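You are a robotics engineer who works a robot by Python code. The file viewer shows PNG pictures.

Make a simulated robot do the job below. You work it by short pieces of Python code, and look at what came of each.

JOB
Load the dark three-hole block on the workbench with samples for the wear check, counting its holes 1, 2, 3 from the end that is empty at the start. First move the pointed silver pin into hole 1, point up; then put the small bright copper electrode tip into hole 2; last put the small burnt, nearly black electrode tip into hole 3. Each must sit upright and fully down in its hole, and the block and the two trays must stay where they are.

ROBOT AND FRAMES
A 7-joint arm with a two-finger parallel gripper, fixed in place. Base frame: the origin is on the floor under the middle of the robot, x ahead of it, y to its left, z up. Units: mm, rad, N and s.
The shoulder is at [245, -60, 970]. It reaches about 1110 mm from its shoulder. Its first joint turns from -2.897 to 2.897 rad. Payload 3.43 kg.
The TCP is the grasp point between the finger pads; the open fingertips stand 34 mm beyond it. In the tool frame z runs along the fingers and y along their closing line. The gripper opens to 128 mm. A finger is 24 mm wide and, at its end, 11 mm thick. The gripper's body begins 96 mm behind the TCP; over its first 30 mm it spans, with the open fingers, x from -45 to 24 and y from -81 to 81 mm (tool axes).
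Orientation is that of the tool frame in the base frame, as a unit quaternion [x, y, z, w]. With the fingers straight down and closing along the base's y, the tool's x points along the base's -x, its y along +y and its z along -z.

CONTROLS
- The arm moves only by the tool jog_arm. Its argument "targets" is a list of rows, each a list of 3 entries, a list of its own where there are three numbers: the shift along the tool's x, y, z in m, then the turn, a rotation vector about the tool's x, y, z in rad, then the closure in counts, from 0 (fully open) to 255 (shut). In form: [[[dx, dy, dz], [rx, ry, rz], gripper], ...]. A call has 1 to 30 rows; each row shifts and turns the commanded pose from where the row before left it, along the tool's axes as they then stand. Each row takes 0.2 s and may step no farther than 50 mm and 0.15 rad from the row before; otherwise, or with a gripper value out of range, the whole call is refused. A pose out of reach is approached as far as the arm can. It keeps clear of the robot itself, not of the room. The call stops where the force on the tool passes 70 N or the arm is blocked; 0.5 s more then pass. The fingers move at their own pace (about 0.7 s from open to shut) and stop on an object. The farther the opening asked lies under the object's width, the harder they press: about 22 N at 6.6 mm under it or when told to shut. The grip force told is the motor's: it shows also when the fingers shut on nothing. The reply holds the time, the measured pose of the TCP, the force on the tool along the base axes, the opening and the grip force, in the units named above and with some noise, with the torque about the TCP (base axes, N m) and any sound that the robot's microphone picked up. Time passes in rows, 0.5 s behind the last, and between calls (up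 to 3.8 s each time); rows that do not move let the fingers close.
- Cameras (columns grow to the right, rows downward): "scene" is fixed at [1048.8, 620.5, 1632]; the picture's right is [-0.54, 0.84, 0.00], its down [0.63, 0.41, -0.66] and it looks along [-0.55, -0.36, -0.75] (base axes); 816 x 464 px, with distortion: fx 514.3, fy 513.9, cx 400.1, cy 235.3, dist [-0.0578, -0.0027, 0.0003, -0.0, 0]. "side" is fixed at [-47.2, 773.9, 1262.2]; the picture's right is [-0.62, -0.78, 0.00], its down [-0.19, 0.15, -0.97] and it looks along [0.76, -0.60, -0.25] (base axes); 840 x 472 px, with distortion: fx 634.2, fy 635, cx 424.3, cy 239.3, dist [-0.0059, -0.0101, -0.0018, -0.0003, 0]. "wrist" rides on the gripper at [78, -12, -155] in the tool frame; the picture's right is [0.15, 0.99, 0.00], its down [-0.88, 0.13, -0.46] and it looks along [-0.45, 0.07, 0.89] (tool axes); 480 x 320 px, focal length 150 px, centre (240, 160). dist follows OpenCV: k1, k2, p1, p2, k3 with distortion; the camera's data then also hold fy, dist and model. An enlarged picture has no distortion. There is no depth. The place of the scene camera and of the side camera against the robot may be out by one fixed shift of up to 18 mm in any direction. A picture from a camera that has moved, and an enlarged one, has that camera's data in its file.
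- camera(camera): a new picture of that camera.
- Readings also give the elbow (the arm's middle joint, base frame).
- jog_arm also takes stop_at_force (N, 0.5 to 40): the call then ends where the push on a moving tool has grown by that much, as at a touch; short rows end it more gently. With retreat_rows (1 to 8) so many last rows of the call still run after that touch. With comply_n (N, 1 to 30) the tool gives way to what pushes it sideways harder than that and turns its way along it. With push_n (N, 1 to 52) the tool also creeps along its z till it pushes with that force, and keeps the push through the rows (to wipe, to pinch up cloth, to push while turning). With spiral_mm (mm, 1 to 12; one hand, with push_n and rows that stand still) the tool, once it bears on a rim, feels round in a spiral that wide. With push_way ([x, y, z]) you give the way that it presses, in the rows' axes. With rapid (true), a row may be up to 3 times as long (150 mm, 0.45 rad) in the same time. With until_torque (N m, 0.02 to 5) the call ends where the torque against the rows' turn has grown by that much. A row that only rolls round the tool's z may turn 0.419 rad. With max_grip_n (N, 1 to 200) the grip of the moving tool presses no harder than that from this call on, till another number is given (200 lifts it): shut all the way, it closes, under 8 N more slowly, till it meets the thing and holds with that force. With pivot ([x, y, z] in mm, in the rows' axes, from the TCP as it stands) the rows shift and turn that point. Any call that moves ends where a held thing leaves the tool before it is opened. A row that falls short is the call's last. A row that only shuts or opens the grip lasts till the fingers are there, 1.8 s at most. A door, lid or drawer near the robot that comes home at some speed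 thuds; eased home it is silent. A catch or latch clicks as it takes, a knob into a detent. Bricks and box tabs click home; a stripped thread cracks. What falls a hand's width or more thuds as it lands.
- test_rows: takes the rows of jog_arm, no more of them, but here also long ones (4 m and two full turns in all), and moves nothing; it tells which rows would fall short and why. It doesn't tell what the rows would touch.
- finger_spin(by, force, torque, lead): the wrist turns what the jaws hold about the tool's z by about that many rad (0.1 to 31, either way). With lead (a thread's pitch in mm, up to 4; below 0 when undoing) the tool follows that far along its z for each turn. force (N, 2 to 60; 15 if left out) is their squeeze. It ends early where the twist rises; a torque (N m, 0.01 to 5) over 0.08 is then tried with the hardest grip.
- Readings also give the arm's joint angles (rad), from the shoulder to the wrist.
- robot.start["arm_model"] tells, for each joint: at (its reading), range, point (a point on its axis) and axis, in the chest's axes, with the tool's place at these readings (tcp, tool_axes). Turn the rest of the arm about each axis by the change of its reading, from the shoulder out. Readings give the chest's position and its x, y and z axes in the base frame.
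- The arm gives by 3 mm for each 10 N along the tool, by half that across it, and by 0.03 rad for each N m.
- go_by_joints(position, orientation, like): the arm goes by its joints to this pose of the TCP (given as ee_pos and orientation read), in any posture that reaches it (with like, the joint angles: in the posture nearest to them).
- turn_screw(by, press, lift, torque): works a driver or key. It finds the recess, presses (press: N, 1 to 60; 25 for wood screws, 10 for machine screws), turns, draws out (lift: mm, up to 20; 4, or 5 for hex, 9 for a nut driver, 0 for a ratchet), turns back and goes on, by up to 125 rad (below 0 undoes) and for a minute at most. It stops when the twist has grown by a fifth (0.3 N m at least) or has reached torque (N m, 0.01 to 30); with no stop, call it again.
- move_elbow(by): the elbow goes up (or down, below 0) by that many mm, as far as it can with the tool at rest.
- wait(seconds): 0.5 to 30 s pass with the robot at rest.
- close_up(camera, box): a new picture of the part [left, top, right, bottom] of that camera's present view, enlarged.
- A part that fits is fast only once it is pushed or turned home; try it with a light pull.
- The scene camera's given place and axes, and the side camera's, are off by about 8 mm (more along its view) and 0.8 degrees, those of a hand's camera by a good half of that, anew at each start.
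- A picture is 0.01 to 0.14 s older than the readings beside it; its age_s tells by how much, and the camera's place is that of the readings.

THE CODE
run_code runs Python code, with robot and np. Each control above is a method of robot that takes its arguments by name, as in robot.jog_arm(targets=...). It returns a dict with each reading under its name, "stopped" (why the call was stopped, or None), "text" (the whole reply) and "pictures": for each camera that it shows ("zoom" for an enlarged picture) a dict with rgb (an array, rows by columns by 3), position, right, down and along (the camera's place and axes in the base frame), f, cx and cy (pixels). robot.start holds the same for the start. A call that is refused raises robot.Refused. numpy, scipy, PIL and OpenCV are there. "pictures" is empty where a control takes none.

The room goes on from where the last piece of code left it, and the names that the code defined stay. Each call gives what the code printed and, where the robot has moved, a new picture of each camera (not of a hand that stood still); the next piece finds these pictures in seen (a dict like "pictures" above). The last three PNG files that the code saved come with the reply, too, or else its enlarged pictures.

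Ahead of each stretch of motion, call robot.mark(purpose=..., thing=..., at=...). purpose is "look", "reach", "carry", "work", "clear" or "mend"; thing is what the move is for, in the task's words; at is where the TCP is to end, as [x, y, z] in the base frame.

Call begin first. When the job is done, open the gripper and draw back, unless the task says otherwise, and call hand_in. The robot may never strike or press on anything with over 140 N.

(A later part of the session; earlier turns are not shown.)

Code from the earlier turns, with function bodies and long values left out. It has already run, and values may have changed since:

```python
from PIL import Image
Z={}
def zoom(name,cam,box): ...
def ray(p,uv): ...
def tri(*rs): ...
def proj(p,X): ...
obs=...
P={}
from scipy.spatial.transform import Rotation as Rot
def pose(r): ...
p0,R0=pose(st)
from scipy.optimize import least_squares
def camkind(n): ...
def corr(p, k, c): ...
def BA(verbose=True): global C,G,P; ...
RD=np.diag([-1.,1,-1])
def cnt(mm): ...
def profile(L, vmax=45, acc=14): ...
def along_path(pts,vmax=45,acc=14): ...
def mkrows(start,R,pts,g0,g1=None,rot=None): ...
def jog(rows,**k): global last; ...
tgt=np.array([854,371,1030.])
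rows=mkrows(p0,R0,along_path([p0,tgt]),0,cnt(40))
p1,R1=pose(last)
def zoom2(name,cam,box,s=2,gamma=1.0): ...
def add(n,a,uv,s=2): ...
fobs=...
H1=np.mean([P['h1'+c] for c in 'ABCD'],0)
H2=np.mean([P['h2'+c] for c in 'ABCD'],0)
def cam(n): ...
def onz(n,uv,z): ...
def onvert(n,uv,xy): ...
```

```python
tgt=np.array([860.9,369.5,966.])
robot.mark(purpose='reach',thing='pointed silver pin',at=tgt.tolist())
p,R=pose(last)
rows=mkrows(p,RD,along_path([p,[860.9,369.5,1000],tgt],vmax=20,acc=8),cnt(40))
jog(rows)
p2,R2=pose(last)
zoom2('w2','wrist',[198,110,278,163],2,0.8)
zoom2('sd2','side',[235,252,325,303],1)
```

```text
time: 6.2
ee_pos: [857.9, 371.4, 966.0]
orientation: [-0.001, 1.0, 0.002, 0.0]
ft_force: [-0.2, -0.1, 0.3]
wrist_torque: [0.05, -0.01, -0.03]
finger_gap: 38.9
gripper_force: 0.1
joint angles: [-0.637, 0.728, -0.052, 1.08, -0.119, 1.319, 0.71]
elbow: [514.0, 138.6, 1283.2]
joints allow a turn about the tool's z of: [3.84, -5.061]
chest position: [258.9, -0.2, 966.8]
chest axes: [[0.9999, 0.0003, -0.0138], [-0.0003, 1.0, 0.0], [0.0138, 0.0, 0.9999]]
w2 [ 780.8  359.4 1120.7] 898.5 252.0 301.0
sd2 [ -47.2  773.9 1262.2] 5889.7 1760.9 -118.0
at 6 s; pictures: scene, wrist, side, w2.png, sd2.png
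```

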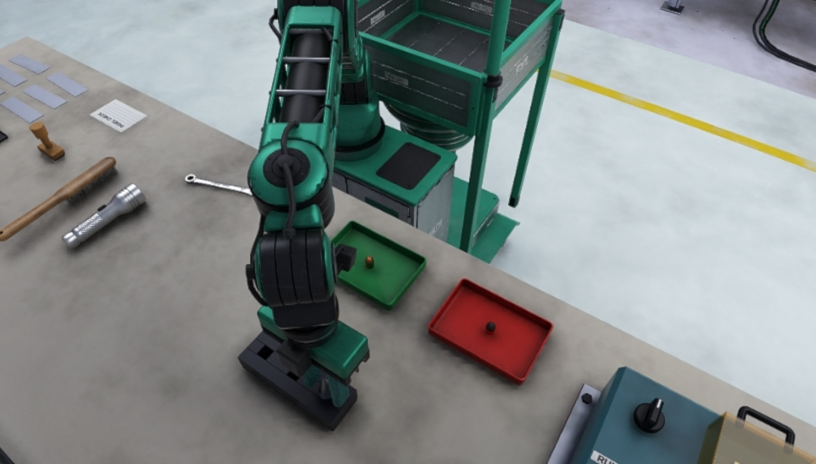

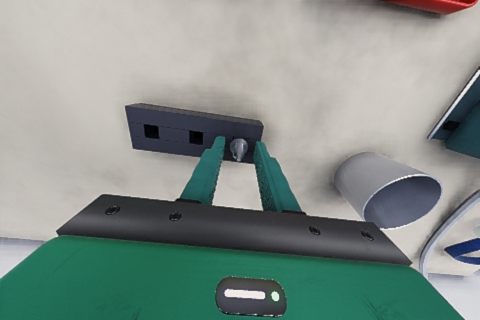

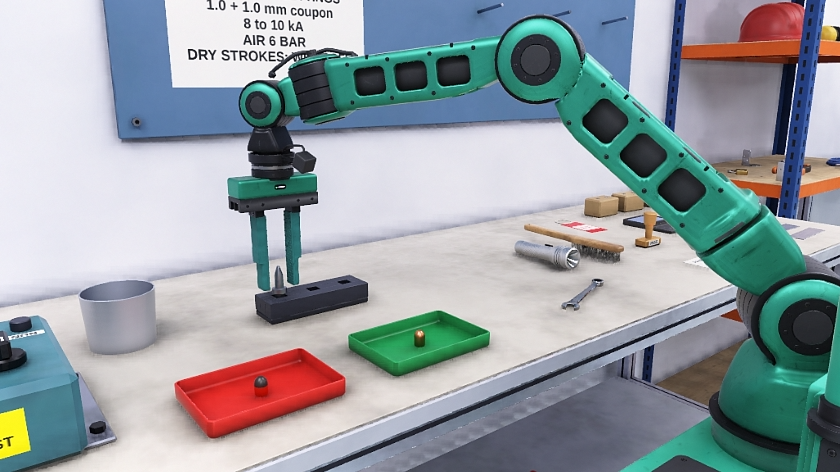

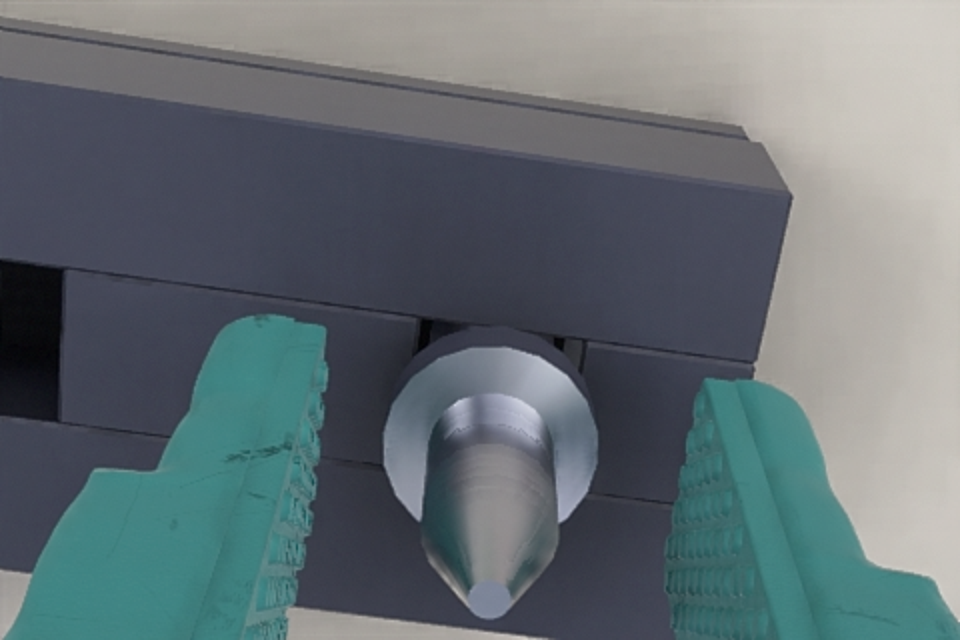

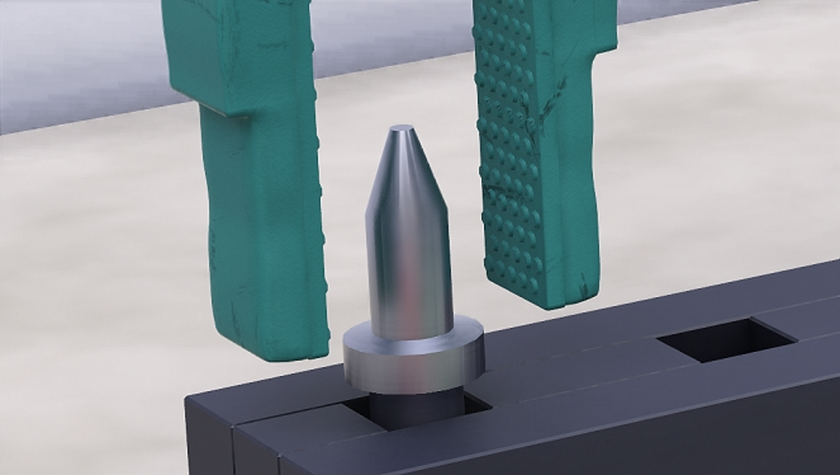

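```python
zoom2('w2_a','wrist',[120,97,210,157],2,0.6)
for n,uv in dict(D=(792,195),pin=(489,600)).items(): add(n,'w2',uv)
fobs+= [('sd2',(329,355),p2,R2,38.9,1,1),('sd2',(548,310),p2,R2,38.9,1,-1),('sd2',(487,279),p2,R2,38.9,-1,-1)]
print(proj(cam('w2'),P['pin'])*2,proj(cam('w2'),P['D'])*2)
for f in fobs[-3:]:
    a,uv,t,R,g,sx,sy=f;print(uv,proj(cam(a),t+R@np.array([sx*(12+C[22]),sy*(g/2+C[21]),34+C[23]])))
for n in ['A','B','h1A','h1B','h1C','h1D','h2A','h2B','h2C','h2D']: print(n,proj(cam('w2_a'),P[n])*2)
print(rows)
```

```text
w2_a [ 780.8  359.4 1120.7] 798.7 640.0 336.0
[474.48 629.67] [781.46 216.54]
(329, 355) [329.26 360.85]
(548, 310) [549.86 315.43]
(487, 279) [487.75 282.82]
A [ 33.38 112.34]
B [125.6  573.43]
h1A [237.19 306.72]
h1B [258.71 448.86]
h1C [408.96 468.59]
h1D [394.43 328.53]
h2A [725.65 374.56]
h2B [727.44 510.79]
h2C [872.88 531.14]
h2D [879.43 396.65]
[[[-0.0007579343804651443, 7.579343804650307e-05, 0.004320225968651129], [0.0, 0.0, 0.0], 175], [[-0.002021158347906862, 0.00020211583479073168, 0.01152060258306949], [0.0, 0.0, 0.0], 175], [[-0.0031580599186046355, 0.00031580599186042946, 0.018000941536046186], [0.0, 0.0, 0.0], 175], [[-6.284735302335776e-05, 6.284735302358513e-06, 0.01827306783155075], [0.0, 0.0, 0.0], 175], [[0.0, 0.0, 0.011698299695041783], [0.0, 0.0, 0.0], 175], [[0.0, 0.0, 0.004386862385640711], [0.0, 0.0, 0.0], 175]]
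at 6 s; pictures: w2_a.png
```

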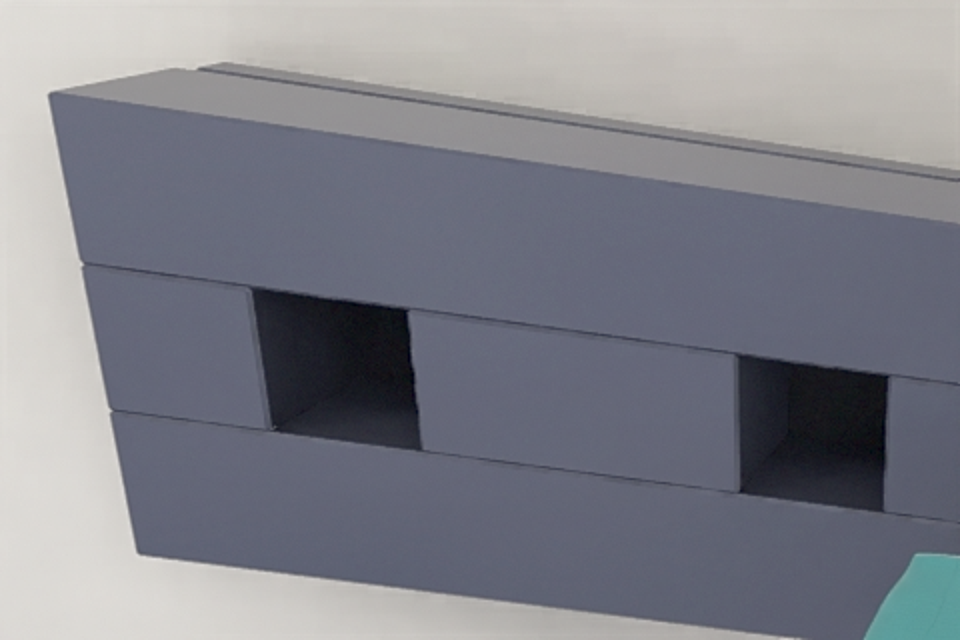

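```python
for n,uv in dict(A=(49,93),B=(137,553),h1A=(251,287),h1B=(272,430),h1C=(423,451),h1D=(409,309),h2A=(737,353),h2B=(739,492),h2C=(884,513),h2D=(890,375)).items(): add(n,'w2_a',uv)
POS={'0':(p0,R0),'1':(p1,R1),'2':(p2,R2)}
def pid(n):
    import re
    m=re.match(r'(?:w|sd|sc)(\d+)',n);return m.group(1) if m else '0'
for n in ['w0_fl','w1_a','w2']:
    t,R=POS[pid(n)];q=Z[n];print(R.T@(q['position']-t),np.round(R.T@np.stack([q['right'],q['down'],q['along']],1),4).T.tolist())
q=Z['w1_a'];MM=R1.T@np.stack([q['right'],q['down'],q['along']],1);U,_,Vt=np.linalg.svd(MM);MM=U@Vt
MP=np.array([78,-12,-155.])
DP={}
def tpose(i,dp=None):
    dp=DP if dp is None else dp
    t,R=POS[i];d=dp.get(i,np.zeros(6));return t+d[:3],Rot.from_rotvec(d[3:]).as_matrix()@R
def cam(n,c=None,dp=None):
    c=C if c is None else c
    q=dict(Z[n]);k=camkind(n)
    if k==2:
        t,R=tpose(pid(n),dp);M=R@MM
        q.update(position=t+R@MP,right=M[:,0],down=M[:,1],along=M[:,2])
    return corr(q,k,c)
def BA(verbose=True):
    global C,P,DP,H1,H2,H3
    names=list(obs);ids=list(POS);m=24+6*len(ids)
    x0=np.concatenate([C,np.zeros(m-24)]+[P[n] if n in P else tri(*[ray(cam(a),uv) for a,uv in obs[n]])[0] for n in names])
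    sig=np.array([6,6,10,.01,.01,.01]*2+[3.5,3.5,7,.006,.006,.006]+[9,9,9]+[1.5,1,1]+sum([[3,3,3,.004,.004,.004] if i=='0' else [.6,.6,.6,.002,.002,.002] for i in ids],[]))
    flat=[n for n in names if n in 'ABCD' or n[0]=='h']
    def res(x,lab=False):
        c=x[:24];dp=dict(zip(ids,x[24:m].reshape(-1,6)));pts=dict(zip(names,x[m:].reshape(-1,3)))
        r=list(x[:m]/sig);L=[];cams={}
        def cm(n):
            if n not in cams: cams[n]=cam(n,c,dp)
            return cams[n]
        for n in names:
            for a,uv in obs[n]:
                q=cm(a);e=proj(q,pts[n])-uv;dist=np.linalg.norm(pts[n]-q['position'])
                s=np.hypot(0.8,0.2*q['f']/dist);r+=list(e/s);L.append((n,a,e,e*dist/q['f']))
        for a,uv,_,_,g,sx,sy in fobs:
            t,R=tpose(pid(a),dp)
            q=cm(a);X=t+R@np.array([sx*(12+c[22]),sy*(g/2+c[21]),34+c[23]])
            e=proj(q,X)-uv;dist=np.linalg.norm(X-q['position'])
            s=np.hypot(1.5,0.35*q['f']/dist);r+=list(e/s);L.append((f'f{sx}{sy}',a,e,e*dist/q['f']))
        zz=np.array([pts[n][2] for n in flat]);r+=list((zz-zz.mean())/0.2)
        r.append((pts['gtip'][2]-pts['rtip'][2])/1.0)
        return L if lab else np.array(r)
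    s=least_squares(res,x0,x_scale=np.concatenate([sig,np.ones(3*len(names))]))
    C=s.x[:24];DP=dict(zip(ids,s.x[24:m].reshape(-1,6)))
    for i,n in enumerate(names):
        P[n]=s.x[m+3*i:m+3+3*i]
        if verbose or n[0] not in 'ABCDh':print(n,P[n])
    print('cost',s.cost)
    for k in range(3):print(k,C[6*k:6*k+3],np.degrees(C[6*k+3:6*k+6]))
    print(C[18:])
    for i in ids:print('pose',i,POS[i][0],DP[i][:3],DP[i][3:]*1000)
    H1=np.mean([P['h1'+c] for c in 'ABCD'],0);H2=np.mean([P['h2'+c] for c in 'ABCD'],0)
    H3=np.mean([P['h3'+c] for c in 'ABCD'],0) if 'h3A' in P else 2*H2-H1
    print('H',H1,H2,H3)
    for l in res(s.x,True):
        if np.abs(l[3]).max()>0.5:print(l)
BA()
t,R=tpose('2');print('pin in tool',R.T@(P['pin']-t))
print('h1 floor',tri(ray(cam('w2_a'),(345/2,387/2)),(P['h1B'],np.array([0,0,1.]))))
print('h2 floor',tri(ray(cam('w2_a'),(788/2,440/2)),(P['h2B'],np.array([0,0,1.]))))
```

```text
[  77.22  -10.97 -157.59] [[0.1476, 0.989, 0.0001], [-0.8804, 0.1314, -0.4557], [-0.4508, 0.0672, 0.8902]]
[  76.62  -11.13 -156.02] [[0.1471, 0.9891, -0.0009], [-0.8819, 0.1308, -0.4528], [-0.4478, 0.0674, 0.8915]]
[  77.12  -11.23 -154.75] [[0.1479, 0.989, -0.0007], [-0.8804, 0.1313, -0.4558], [-0.4506, 0.068, 0.8901]]
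A [829.92 220.97 915.7 ]
B [889.31 220.81 915.66]
C [889.25 400.16 915.74]
D [830.07 399.74 915.66]
h1A [850.09 241.15 915.8 ]
h1B [868.76 241.09 915.76]
h1C [868.85 259.96 915.65]
h1D [850.17 260.05 915.62]
h2A [850.1  300.73 915.74]
h2B [868.79 300.75 915.75]
h2C [869.   319.76 915.71]
h2D [850.23 320.01 915.7 ]
pin [859.91 370.   965.66]
gtip [620.52 270.53 907.83]
rtip [620.7  509.58 908.  ]
cost 22.683027571488207
0 [-4.32  3.06  2.58] [-0.42 -0.19 -0.81]
1 [-2.22  3.37 -6.77] [ 0.31 -0.29 -0.16]
2 [0.9  0.86 7.56] [-0.05 -0.14  0.28]
[  5.93   2.27 -12.11   0.82  -0.27  -0.25]
pose 0 [ 278.7  476.2 1228.3] [1.27 0.34 2.67] [-1.61 -4.38 -2.73]
pose 1 [ 854.9  368.9 1034.2] [-0.92  0.36 -0.24] [0.54 1.69 0.06]
pose 2 [857.9 371.4 966. ] [ 0.85 -0.38  0.19] [-0.28 -0.41  0.56]
H [859.47 250.56 915.71] [859.53 310.31 915.72] [859.59 370.07 915.74]
('rtip', 'w0_trays', array([-0.12,  0.55]), array([-0.13,  0.57]))
('f-11', 'sc1', array([1.33, 1.96]), array([0.39, 0.58]))
pin in tool [-1.16 -1.02  0.53]
h1 floor (array([868.73, 241.07, 897.3 ]), [0.05, 0.05])
h2 floor (array([868.96, 301.  , 893.49]), [0.3, 0.3])
at 6 s; pictures: none, as the robot has not moved
```

```python
def row(d,g): return [[float(a) for a in RD.T@np.array(d,float)/1000],[0,0,0],int(g)]
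robot.mark(purpose='reach',thing='pointed silver pin',at=[859.2,370.3,966])
GS=cnt(6)
jog([row([1.2,-1.1,0],cnt(26)),row([0,0,0],cnt(16)),row([0,0,0],GS),row([0,0,0],GS),row([0,0,0],GS)])
POS['3']=pose(last)
zoom2('w3','wrist',[198,115,278,168],2,0.8)
zoom2('sd3','side',[235,252,325,303],1)
```

```text
time: 7.8
ee_pos: [861.4, 369.2, 965.4]
orientation: [-0.001, 1.0, 0.001, -0.001]
ft_force: [0.9, 0.1, 3.0]
mean force: [-0.58, -0.77, 1.85]
wrist_torque: [-0.03, 0.02, 0.02]
finger_gap: 13.1
gripper_force: 16.2
joint angles: [-0.63, 0.733, -0.047, 1.068, -0.119, 1.33, 0.71]
elbow: [518.4, 139.6, 1281.5]
joints allow a turn about the tool's z of: [3.84, -5.061]
chest position: [258.8, -0.2, 966.9]
chest axes: [[0.9999, 0.0003, -0.0137], [-0.0003, 1.0, 0.0], [0.0137, 0.0, 0.9999]]
w3 [ 784.   358.8 1123. ] 898.5 252.0 271.0
sd3 [ -47.2  773.9 1262.2] 5889.7 1760.9 -118.0
at 8 s; pictures: scene, wrist, side, w3.png, sd3.png
```

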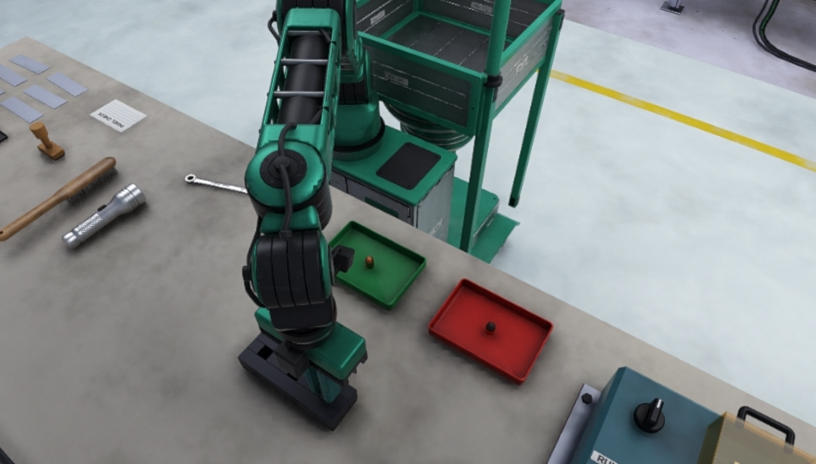

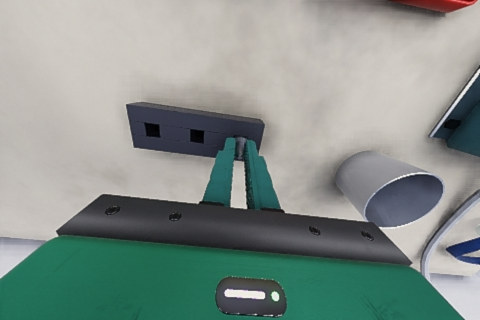

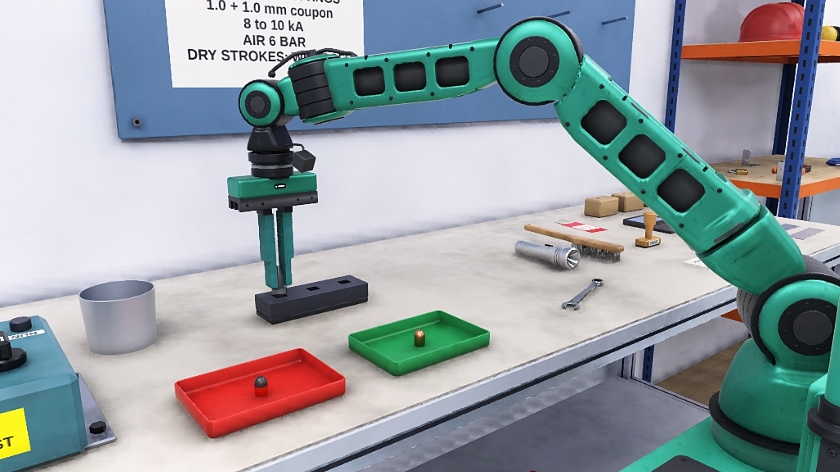

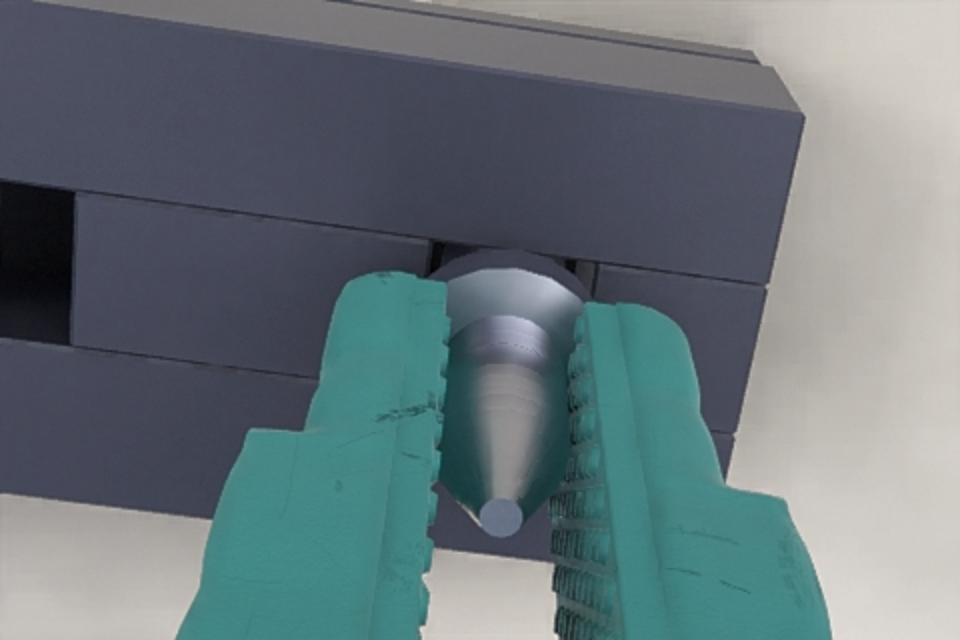

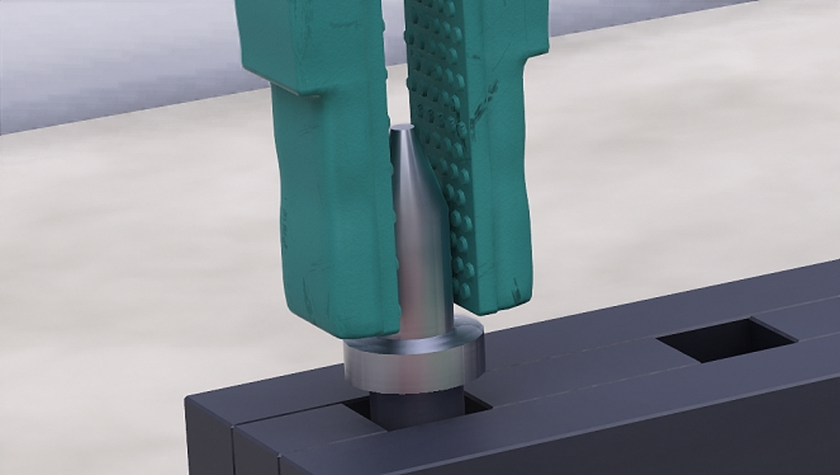

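```python
cmd=np.array([860.2,369.9,966.])
CM={'1':cmd-[7.2,-0.5,-68.2],'2':cmd-[1.2,-1.1,0],'3':cmd.copy()}
def bez(a,b,c,n=12):
    t=np.linspace(0,1,n)[:,None];a,b,c=map(lambda v:np.array(v,float),(a,b,c));return list((1-t)**2*a+2*t*(1-t)*b+t*t*c)
tgt=cmd+[-0.3,-119.8,32]
robot.mark(purpose='carry',thing='pointed silver pin',at=(tgt-[0,0,32]).tolist())
path=[cmd]+bez(cmd+[0,0,32],cmd+[0,0,50],cmd+[0,-30,50])+bez(tgt+[0,40,18],tgt+[0,0,18],tgt)
rows=mkrows(cmd,RD,along_path(path,vmax=22,acc=6),GS);print(len(rows))
jog(rows);cmd=tgt.copy();CM['4']=cmd.copy();POS['4']=pose(last)
zoom2('w4','wrist',[198,105,278,158],2,0.7)
zoom2('sd4','side',[298,248,388,299],1)
zoom2('sc4','scene',[225,320,325,377],1,0.8)
```

```text
12
time: 10.6
ee_pos: [860.0, 250.9, 995.9]
orientation: [-0.001, 1.0, 0.002, -0.001]
ft_force: [-0.2, 0.7, -0.8]
wrist_torque: [0.0, 0.0, 0.0]
finger_gap: 13.1
gripper_force: 15.9
joint angles: [-0.545, 0.562, -0.166, 1.3, -0.29, 1.26, 0.677]
elbow: [489.7, 74.7, 1333.9]
joints allow a turn about the tool's z of: [3.491, -4.538]
chest position: [258.8, -0.2, 966.8]
chest axes: [[0.9999, 0.0002, -0.0138], [-0.0002, 1.0, -0.0001], [0.0138, 0.0001, 0.9999]]
w4 [ 782.7  237.7 1151.9] 898.5 252.0 331.0
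sd4 [ -47.2  773.9 1262.2] 5899.2 1176.2 -80.8
sc4 [1048.8  620.5 1632. ] 4042.8 1400.0 -668.4
at 11 s; pictures: scene, wrist, side, w4.png, sd4.png, sc4.png
```

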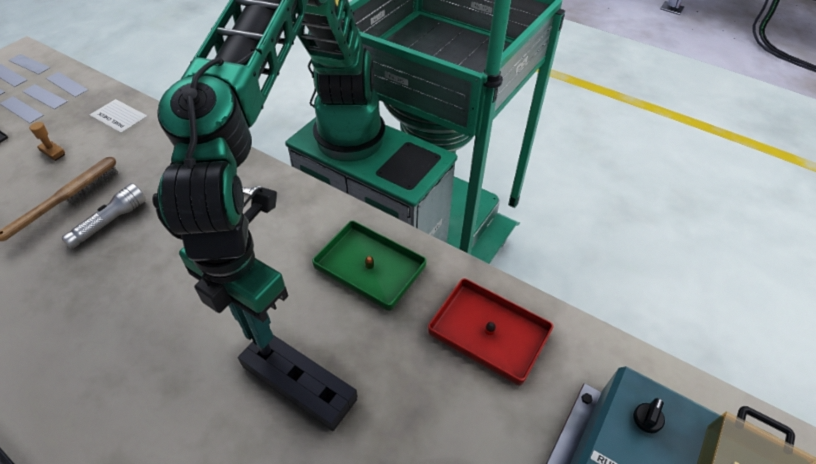

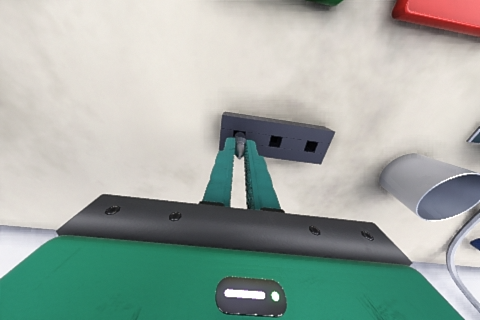

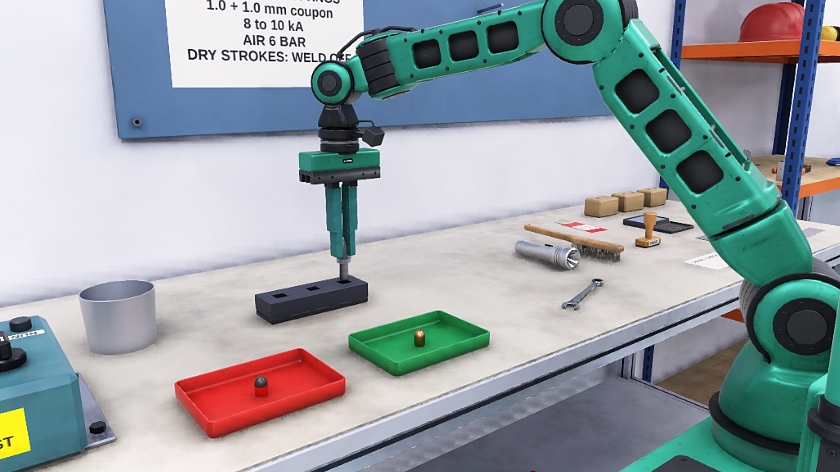

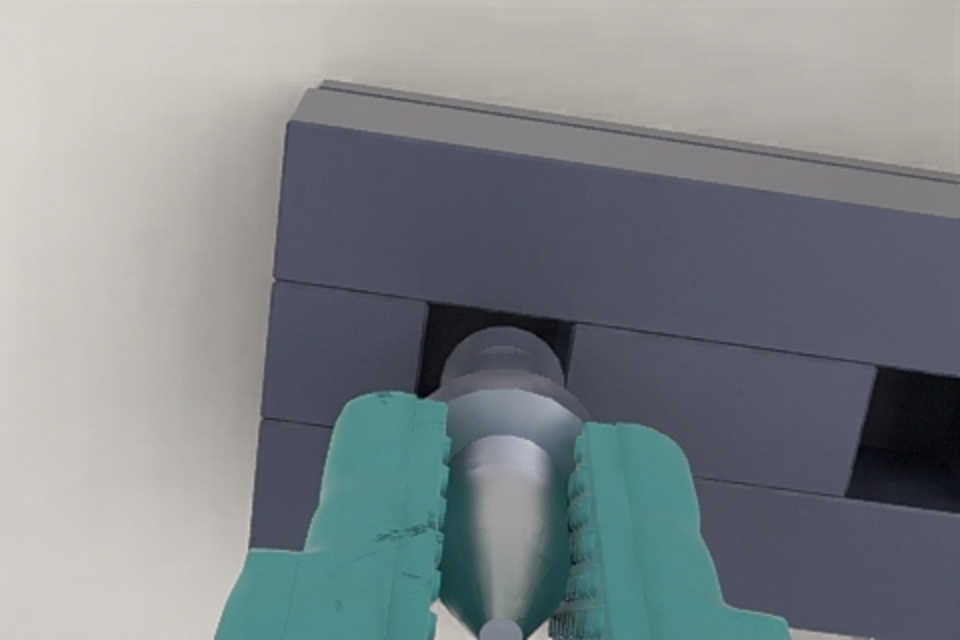

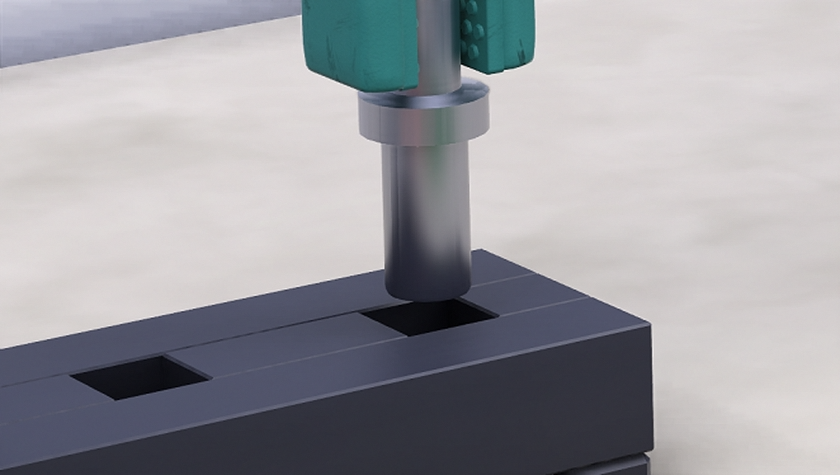

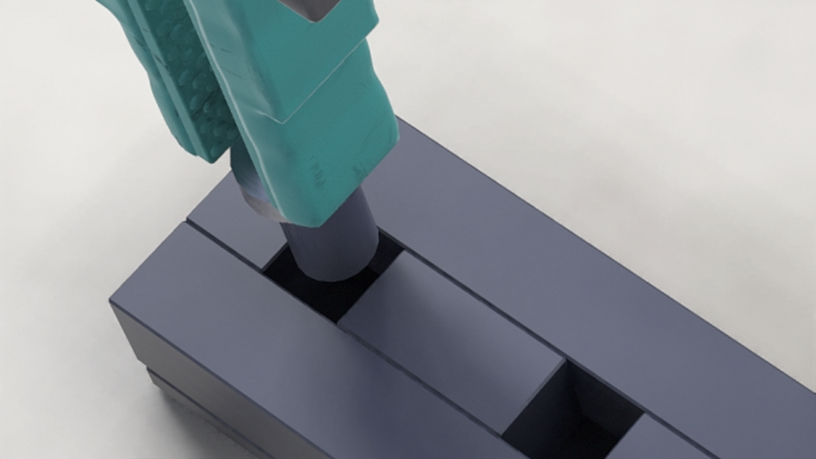

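```python
from PIL import ImageDraw
def circ(c,r): return [np.array(c)+[r*np.cos(a),r*np.sin(a),0] for a in np.linspace(0,2*np.pi,28)]
def overlay(n,pts,s=1,gamma=0.7,crop=None):
    a=(255*(Z[n]['rgb']/255.)**gamma).astype(np.uint8);im=Image.fromarray(a);im=im.resize((im.width*s,im.height*s),Image.BICUBIC);d=ImageDraw.Draw(im);q=cam(n)
    for X in pts:
        u=proj(q,X)*s;d.ellipse([u[0]-1,u[1]-1,u[0]+1,u[1]+1],fill=(255,255,0))
    if crop: im=im.crop([c*s for c in crop])
    im.save('o_'+n+'.png')
b,e=tri(ray(cam('sd4'),(428,288)),ray(cam('sc4'),(337,245)));print(b,e,H1)
zoom2('w4_b','wrist',[260,118,340,171],2,0.6)
hp=[P['h1'+c] for c in 'ABCD']
overlay('sd4',circ(b,8)+hp,2,crop=(300,180,560,360));overlay('sc4',circ(b,8)+hp,2,crop=(200,140,480,360))
```

```text
[858.53 251.41 921.19] [0.11, 0.11] [859.47 250.56 915.71]
w4_b [ 782.7  237.7 1151.9] 898.5 -120.0 253.0
at 11 s; pictures: w4_b.png, o_sd4.png, o_sc4.png
```

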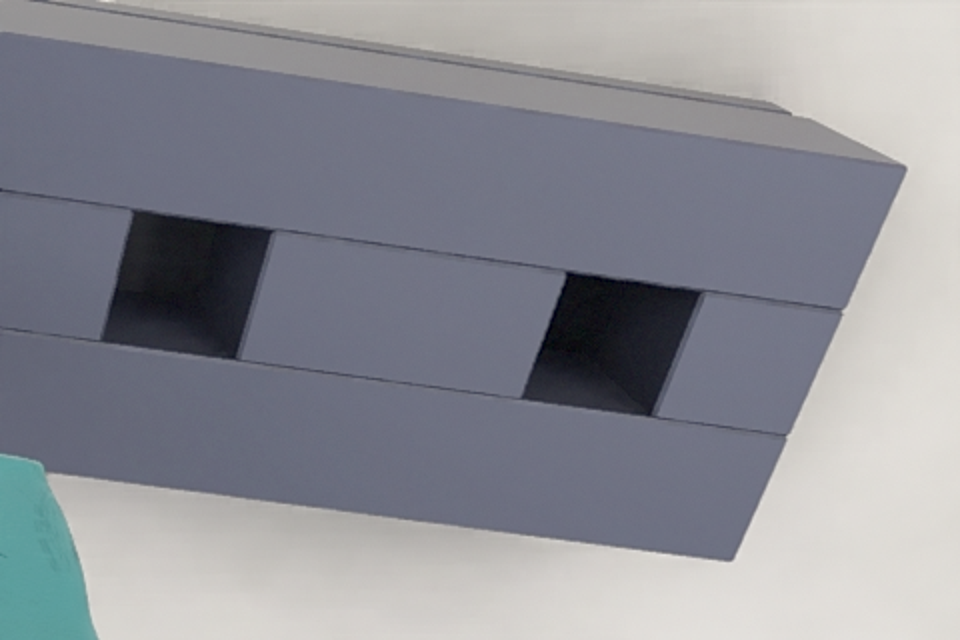

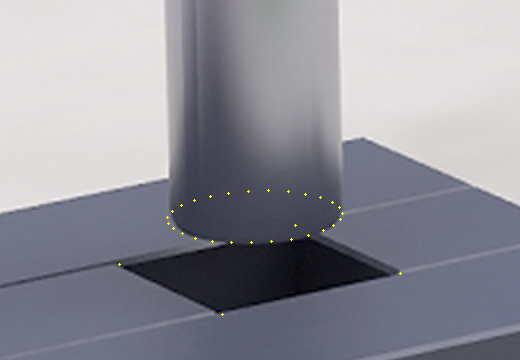

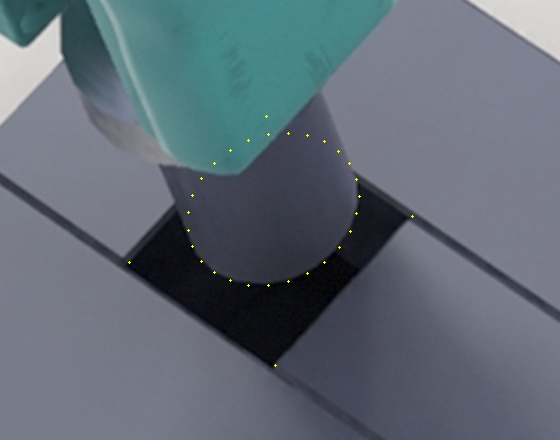

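```python
robot.mark(purpose='carry',thing='pointed silver pin',at=[860.7,249.4,965])
ds=[[0.8,-0.7,-2]]+[[0,0,-4.5]]*6+[[0,0,-2]]*2+[[0,0,-1]]
jog([row(d,GS) for d in ds],stop_at_force=6)
cmd=cmd+np.sum(ds,0);print(cmd);POS['5']=pose(last)
zoom2('w5','wrist',[198,115,278,168],2,0.7)
zoom2('sd5','side',[298,248,388,299],1)
```

```text
time: 11.9
ee_pos: [860.5, 250.0, 991.9]
orientation: [-0.001, 1.0, 0.004, 0.0]
ft_force: [0.0, 0.1, 5.7]
wrist_torque: [0.04, 0.01, 0.04]
finger_gap: 8.6
gripper_force: 7.9
joint angles: [-0.539, 0.564, -0.162, 1.311, -0.288, 1.248, 0.674]
elbow: [488.0, 79.2, 1333.2]
joints allow a turn about the tool's z of: [3.491, -4.538]
chest position: [258.7, -0.2, 966.9]
chest axes: [[0.9999, 0.0002, -0.0136], [-0.0002, 1.0, 0.0], [0.0136, 0.0, 0.9999]]
stopped in row 4: the force on the tool changed by as much as was asked; the commanded pose now lies on the row's line, as far along as the tool got
[860.7 249.4 964. ]
w5 [ 783.3  237.4 1147.6] 898.5 252.0 271.0
sd5 [ -47.2  773.9 1262.2] 5899.2 1176.2 -80.8
at 12 s; pictures: scene, wrist, side, w5.png, sd5.png
```

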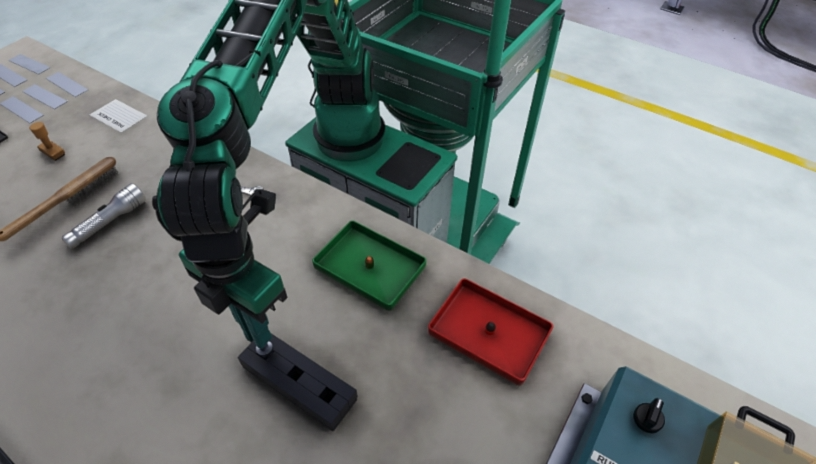

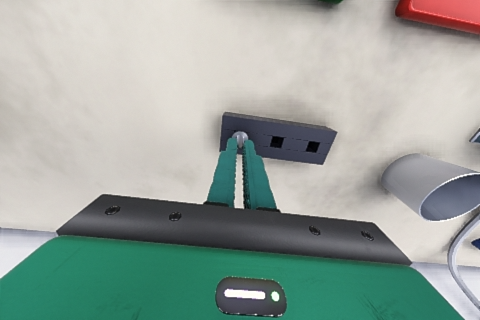

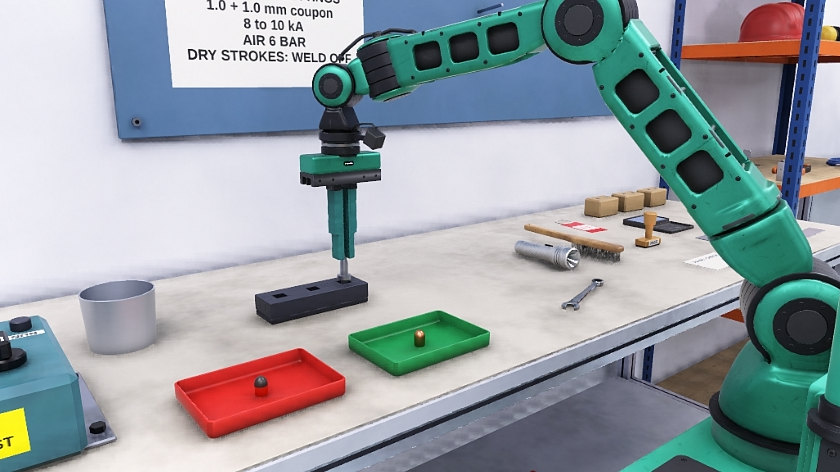

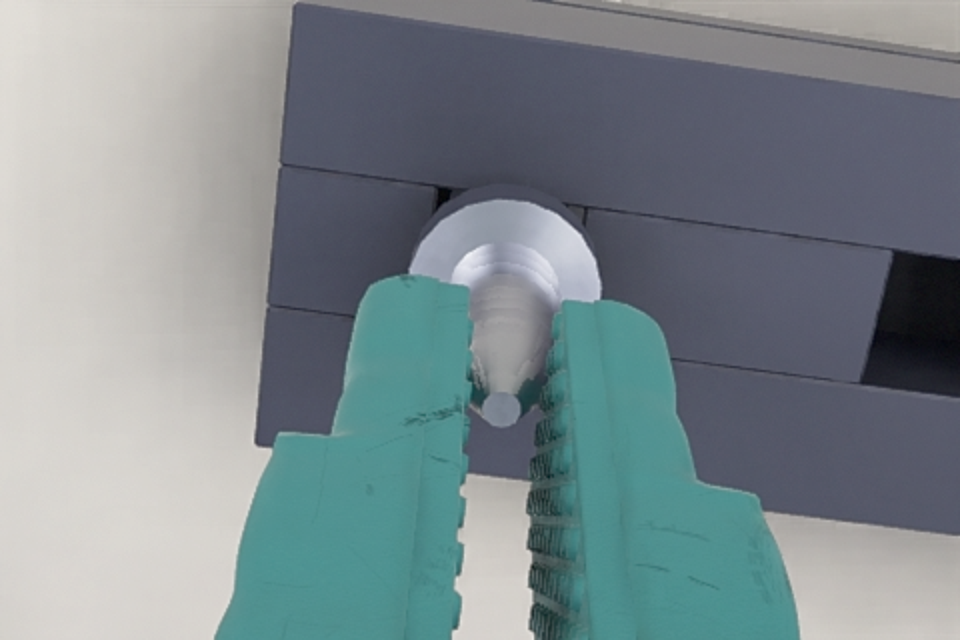

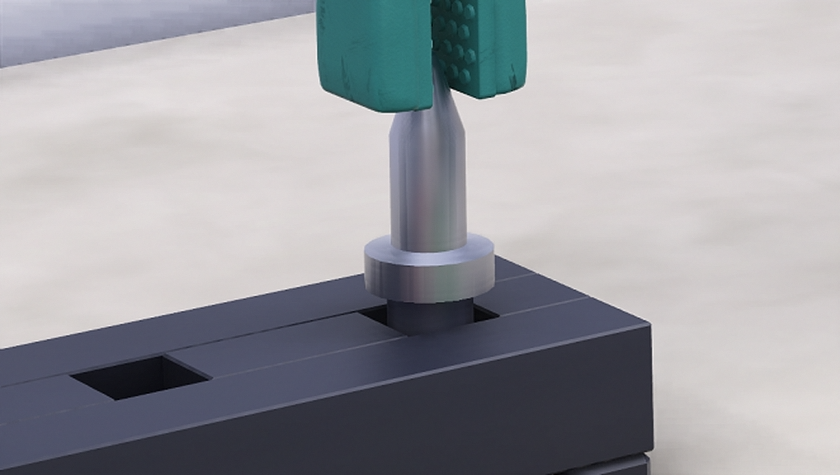

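```python
zoom2('sc5','scene',[225,320,325,377],1,0.8)
for nm,uv in dict(coneL=(389,135),coneR=(465,130),colTL=(364,252),colTR=(494,247),colBL=(365,287),colBR=(495,282)).items(): print(nm,onvert('sd5',uv,H1))
for nm,uv in dict(coneL=(361,180),coneR=(467,170),colTL=(333,338),colTR=(513,325),colBL=(336,388),colBR=(515,377)).items(): print('before',nm,onvert('sd_pin',uv,P['pin']))
for n,uv in dict(D=(907,167),C=(733,561),h2A=(132,209),h2B=(102,340),h2C=(239,359),h2D=(274,230),h3A=(566,270),h3B=(523,398),h3C=(654,416),h3D=(703,291)).items(): add(n,'w4_b',uv)
for n,uv in dict(A=(288,121),h1A=(427,301),h1D=(576,322)).items(): add(n,'w4',uv)
for n,uv in dict(A=(294,3),B=(255,445),h2A=(893,249),h2B=(860,382)).items(): add(n,'w5',uv)
zoom2('sd5_b','side',[245,268,335,319],1,0.8)
zoom2('sc5_b','scene',[270,360,370,417],1,0.8)
```

```text
sc5 [1048.8  620.5 1632. ] 4042.8 1400.0 -668.4
coneL [862.68 256.1  950.47]
coneR [855.65 244.17 950.92]
colTL [865.25 260.66 928.3 ]
colTR [853.19 240.17 928.34]
colBL [865.27 260.69 921.56]
colBR [853.19 240.16 921.58]
before coneL [862.79 376.44 950.48]
before coneR [857.01 363.76 950.91]
before colTL [864.72 380.91 928.6 ]
before colTR [854.87 359.29 928.65]
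before colBL [864.72 380.9  921.51]
before colBR [854.92 359.38 921.24]
sd5_b [ -47.2  773.9 1262.2] 5889.7 1667.7 -266.3
sc5_b [1048.8  620.5 1632. ] 4030.8 1041.7 -981.7
at 12 s; pictures: sc5.png, sd5_b.png, sc5_b.png
```

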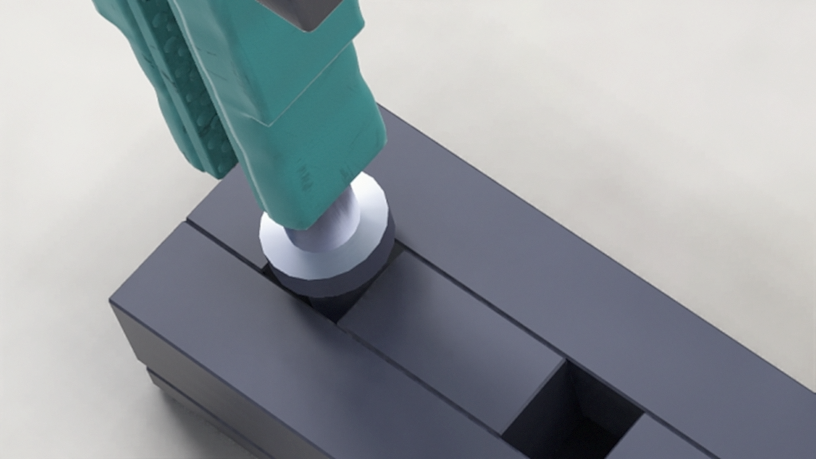

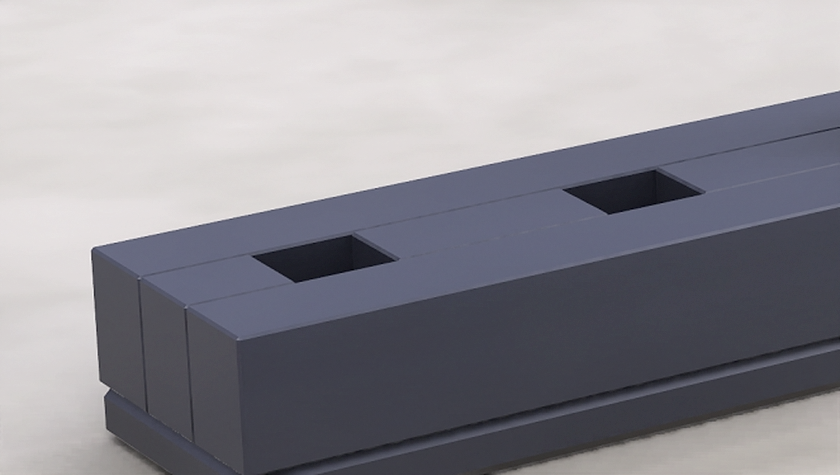

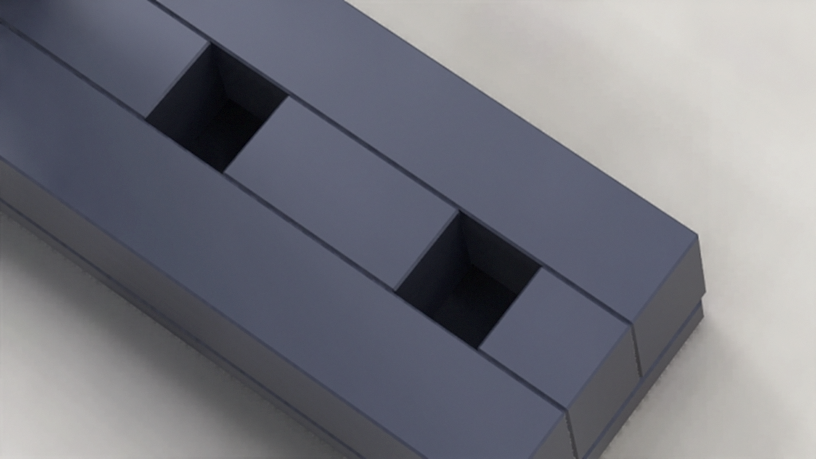

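```python
for n,uv in dict(h3A=(399,260),h3B=(353,234),h3C=(252,256),h3D=(295,283)).items(): add(n,'sd5_b',uv,1)
for n,uv in dict(h3A=(459,209),h3B=(394,290),h3C=(477,349),h3D=(541,266)).items(): add(n,'sc5_b',uv,1)
fobs+=[('sd4',(418,88),0,0,13.1,1,1),('sd4',(486,74),0,0,13.1,1,-1),('sd3',(400,332),0,0,13.1,1,1),('sd3',(478,315),0,0,13.1,1,-1)]
add('D','w3',(804,117))
BA(False)
cmd=np.array([860.7,249.4,991.5])
tgt=np.array([P['gtip'][0],P['gtip'][1],931.])
GO=cnt(40)
path=[cmd]+bez(cmd+[0,0,8],cmd+[0,0,28],cmd+[-40,3,28])+bez(tgt+[110,-9,80],tgt+[0,0,72],tgt+[0,0,22])+[tgt]
pts=along_path(path,vmax=36,acc=8)
rows=mkrows(cmd,RD,pts,GO);print(len(rows),pts)
assert abs(tgt[0]-620.5)<2 and abs(tgt[1]-270.5)<2
robot.mark(purpose='clear',thing='pointed silver pin',at=cmd.tolist())
jog([row([0,0,0],GO)])
robot.mark(purpose='reach',thing='bright copper electrode tip',at=[tgt[0],tgt[1],927])
jog(rows);cmd=tgt.copy();POS['6']=pose(last)
zoom2('w6','wrist',[198,115,278,168],2,0.8)
zoom2('sd6','side',[380,310,460,355],1)
zoom2('sc6','scene',[325,235,415,286],1,0.8)
```

```text
pin [860.21 369.83 965.06]
gtip [620.73 270.05 907.16]
rtip [620.57 509.46 907.54]
cost 35.69284448011021
0 [-3.88  2.83  1.51] [-0.5  -0.28 -0.86]
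1 [-1.83  3.57 -6.31] [ 0.28 -0.33 -0.15]
2 [1.19 0.87 7.79] [-0.04 -0.21  0.22]
[  5.18   2.35 -11.64   0.77  -0.3   -0.25]
pose 0 [ 278.7  476.2 1228.3] [ 0.83 -0.08  2.54] [-0.73 -4.38 -2.31]
pose 1 [ 854.9  368.9 1034.2] [-0.7   0.2  -0.69] [0.28 1.16 0.2 ]
pose 2 [857.9 371.4 966. ] [ 1.11 -0.63 -0.31] [-0.6  -0.5   0.77]
pose 3 [861.4 369.2 965.4] [-0.08  0.54  0.76] [0.19 0.22 0.08]
pose 4 [860.  250.9 995.9] [-0.24  0.18  0.2 ] [-0.03  0.4   0.2 ]
pose 5 [860.5 250.  991.9] [-0.15 -0.29 -0.02] [-0.14  0.14 -0.52]
H [860.01 250.13 914.91] [860.   310.   914.94] [860.1  369.82 914.91]
('C', 'sc_block', array([-2.1 , -0.15]), array([-0.83, -0.06]))
('rtip', 'w0_trays', array([0.01, 0.63]), array([0.01, 0.67]))
13 [[ 860.7   249.4   996.18]
 [ 858.17  249.59 1008.17]
 [ 840.89  250.89 1017.7 ]
 [ 813.03  253.14 1018.78]
 [ 778.21  256.48 1015.49]
 [ 743.4   259.83 1012.2 ]
 [ 708.58  262.86 1008.76]
 [ 674.22  265.67 1002.18]
 [ 642.04  268.3   988.75]
 [ 623.78  269.8   968.07]
 [ 620.73  270.05  948.17]
 [ 620.73  270.05  935.68]
 [ 620.73  270.05  931.  ]]
time: 13.2
ee_pos: [860.8, 249.5, 991.4]
orientation: [-0.001, 1.0, 0.004, -0.001]
ft_force: [0.3, -0.4, 0.2]
mean force: [0.1, -0.1, 1.9]
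wrist_torque: [0.02, -0.02, 0.0]
finger_gap: 40.3
gripper_force: 0.0
joint angles: [-0.536, 0.564, -0.161, 1.311, -0.288, 1.25, 0.674]
elbow: [486.6, 76.9, 1335.0]
joints allow a turn about the tool's z of: [3.491, -4.538]
chest position: [258.8, -0.2, 966.8]
chest axes: [[0.9999, 0.0002, -0.0138], [-0.0002, 1.0, 0.0], [0.0138, 0.0, 0.9999]]
time: 16.5
ee_pos: [620.4, 270.0, 929.4]
orientation: [-0.001, 1.0, 0.001, 0.0]
ft_force: [1.0, -0.4, -0.1]
wrist_torque: [-0.01, -0.05, 0.03]
finger_gap: 40.3
gripper_force: 0.1
joint angles: [-0.85, 0.229, -0.131, 2.005, -0.035, 0.897, 0.747]
elbow: [343.3, 45.5, 1407.8]
joints allow a turn about the tool's z of: [2.269, -3.84]
chest position: [258.7, -0.2, 966.9]
chest axes: [[0.9999, 0.0001, -0.0137], [-0.0001, 1.0, 0.0], [0.0137, 0.0, 0.9999]]
w6 [ 542.   258.4 1085.4] 898.5 252.0 271.0
sd6 [ -47.2  773.9 1262.2] 6659.2 465.0 -741.3
sc6 [1048.8  620.5 1632. ] 4623.3 679.0 2.3
at 16 s; pictures: scene, wrist, side, w6.png, sd6.png, sc6.png
```

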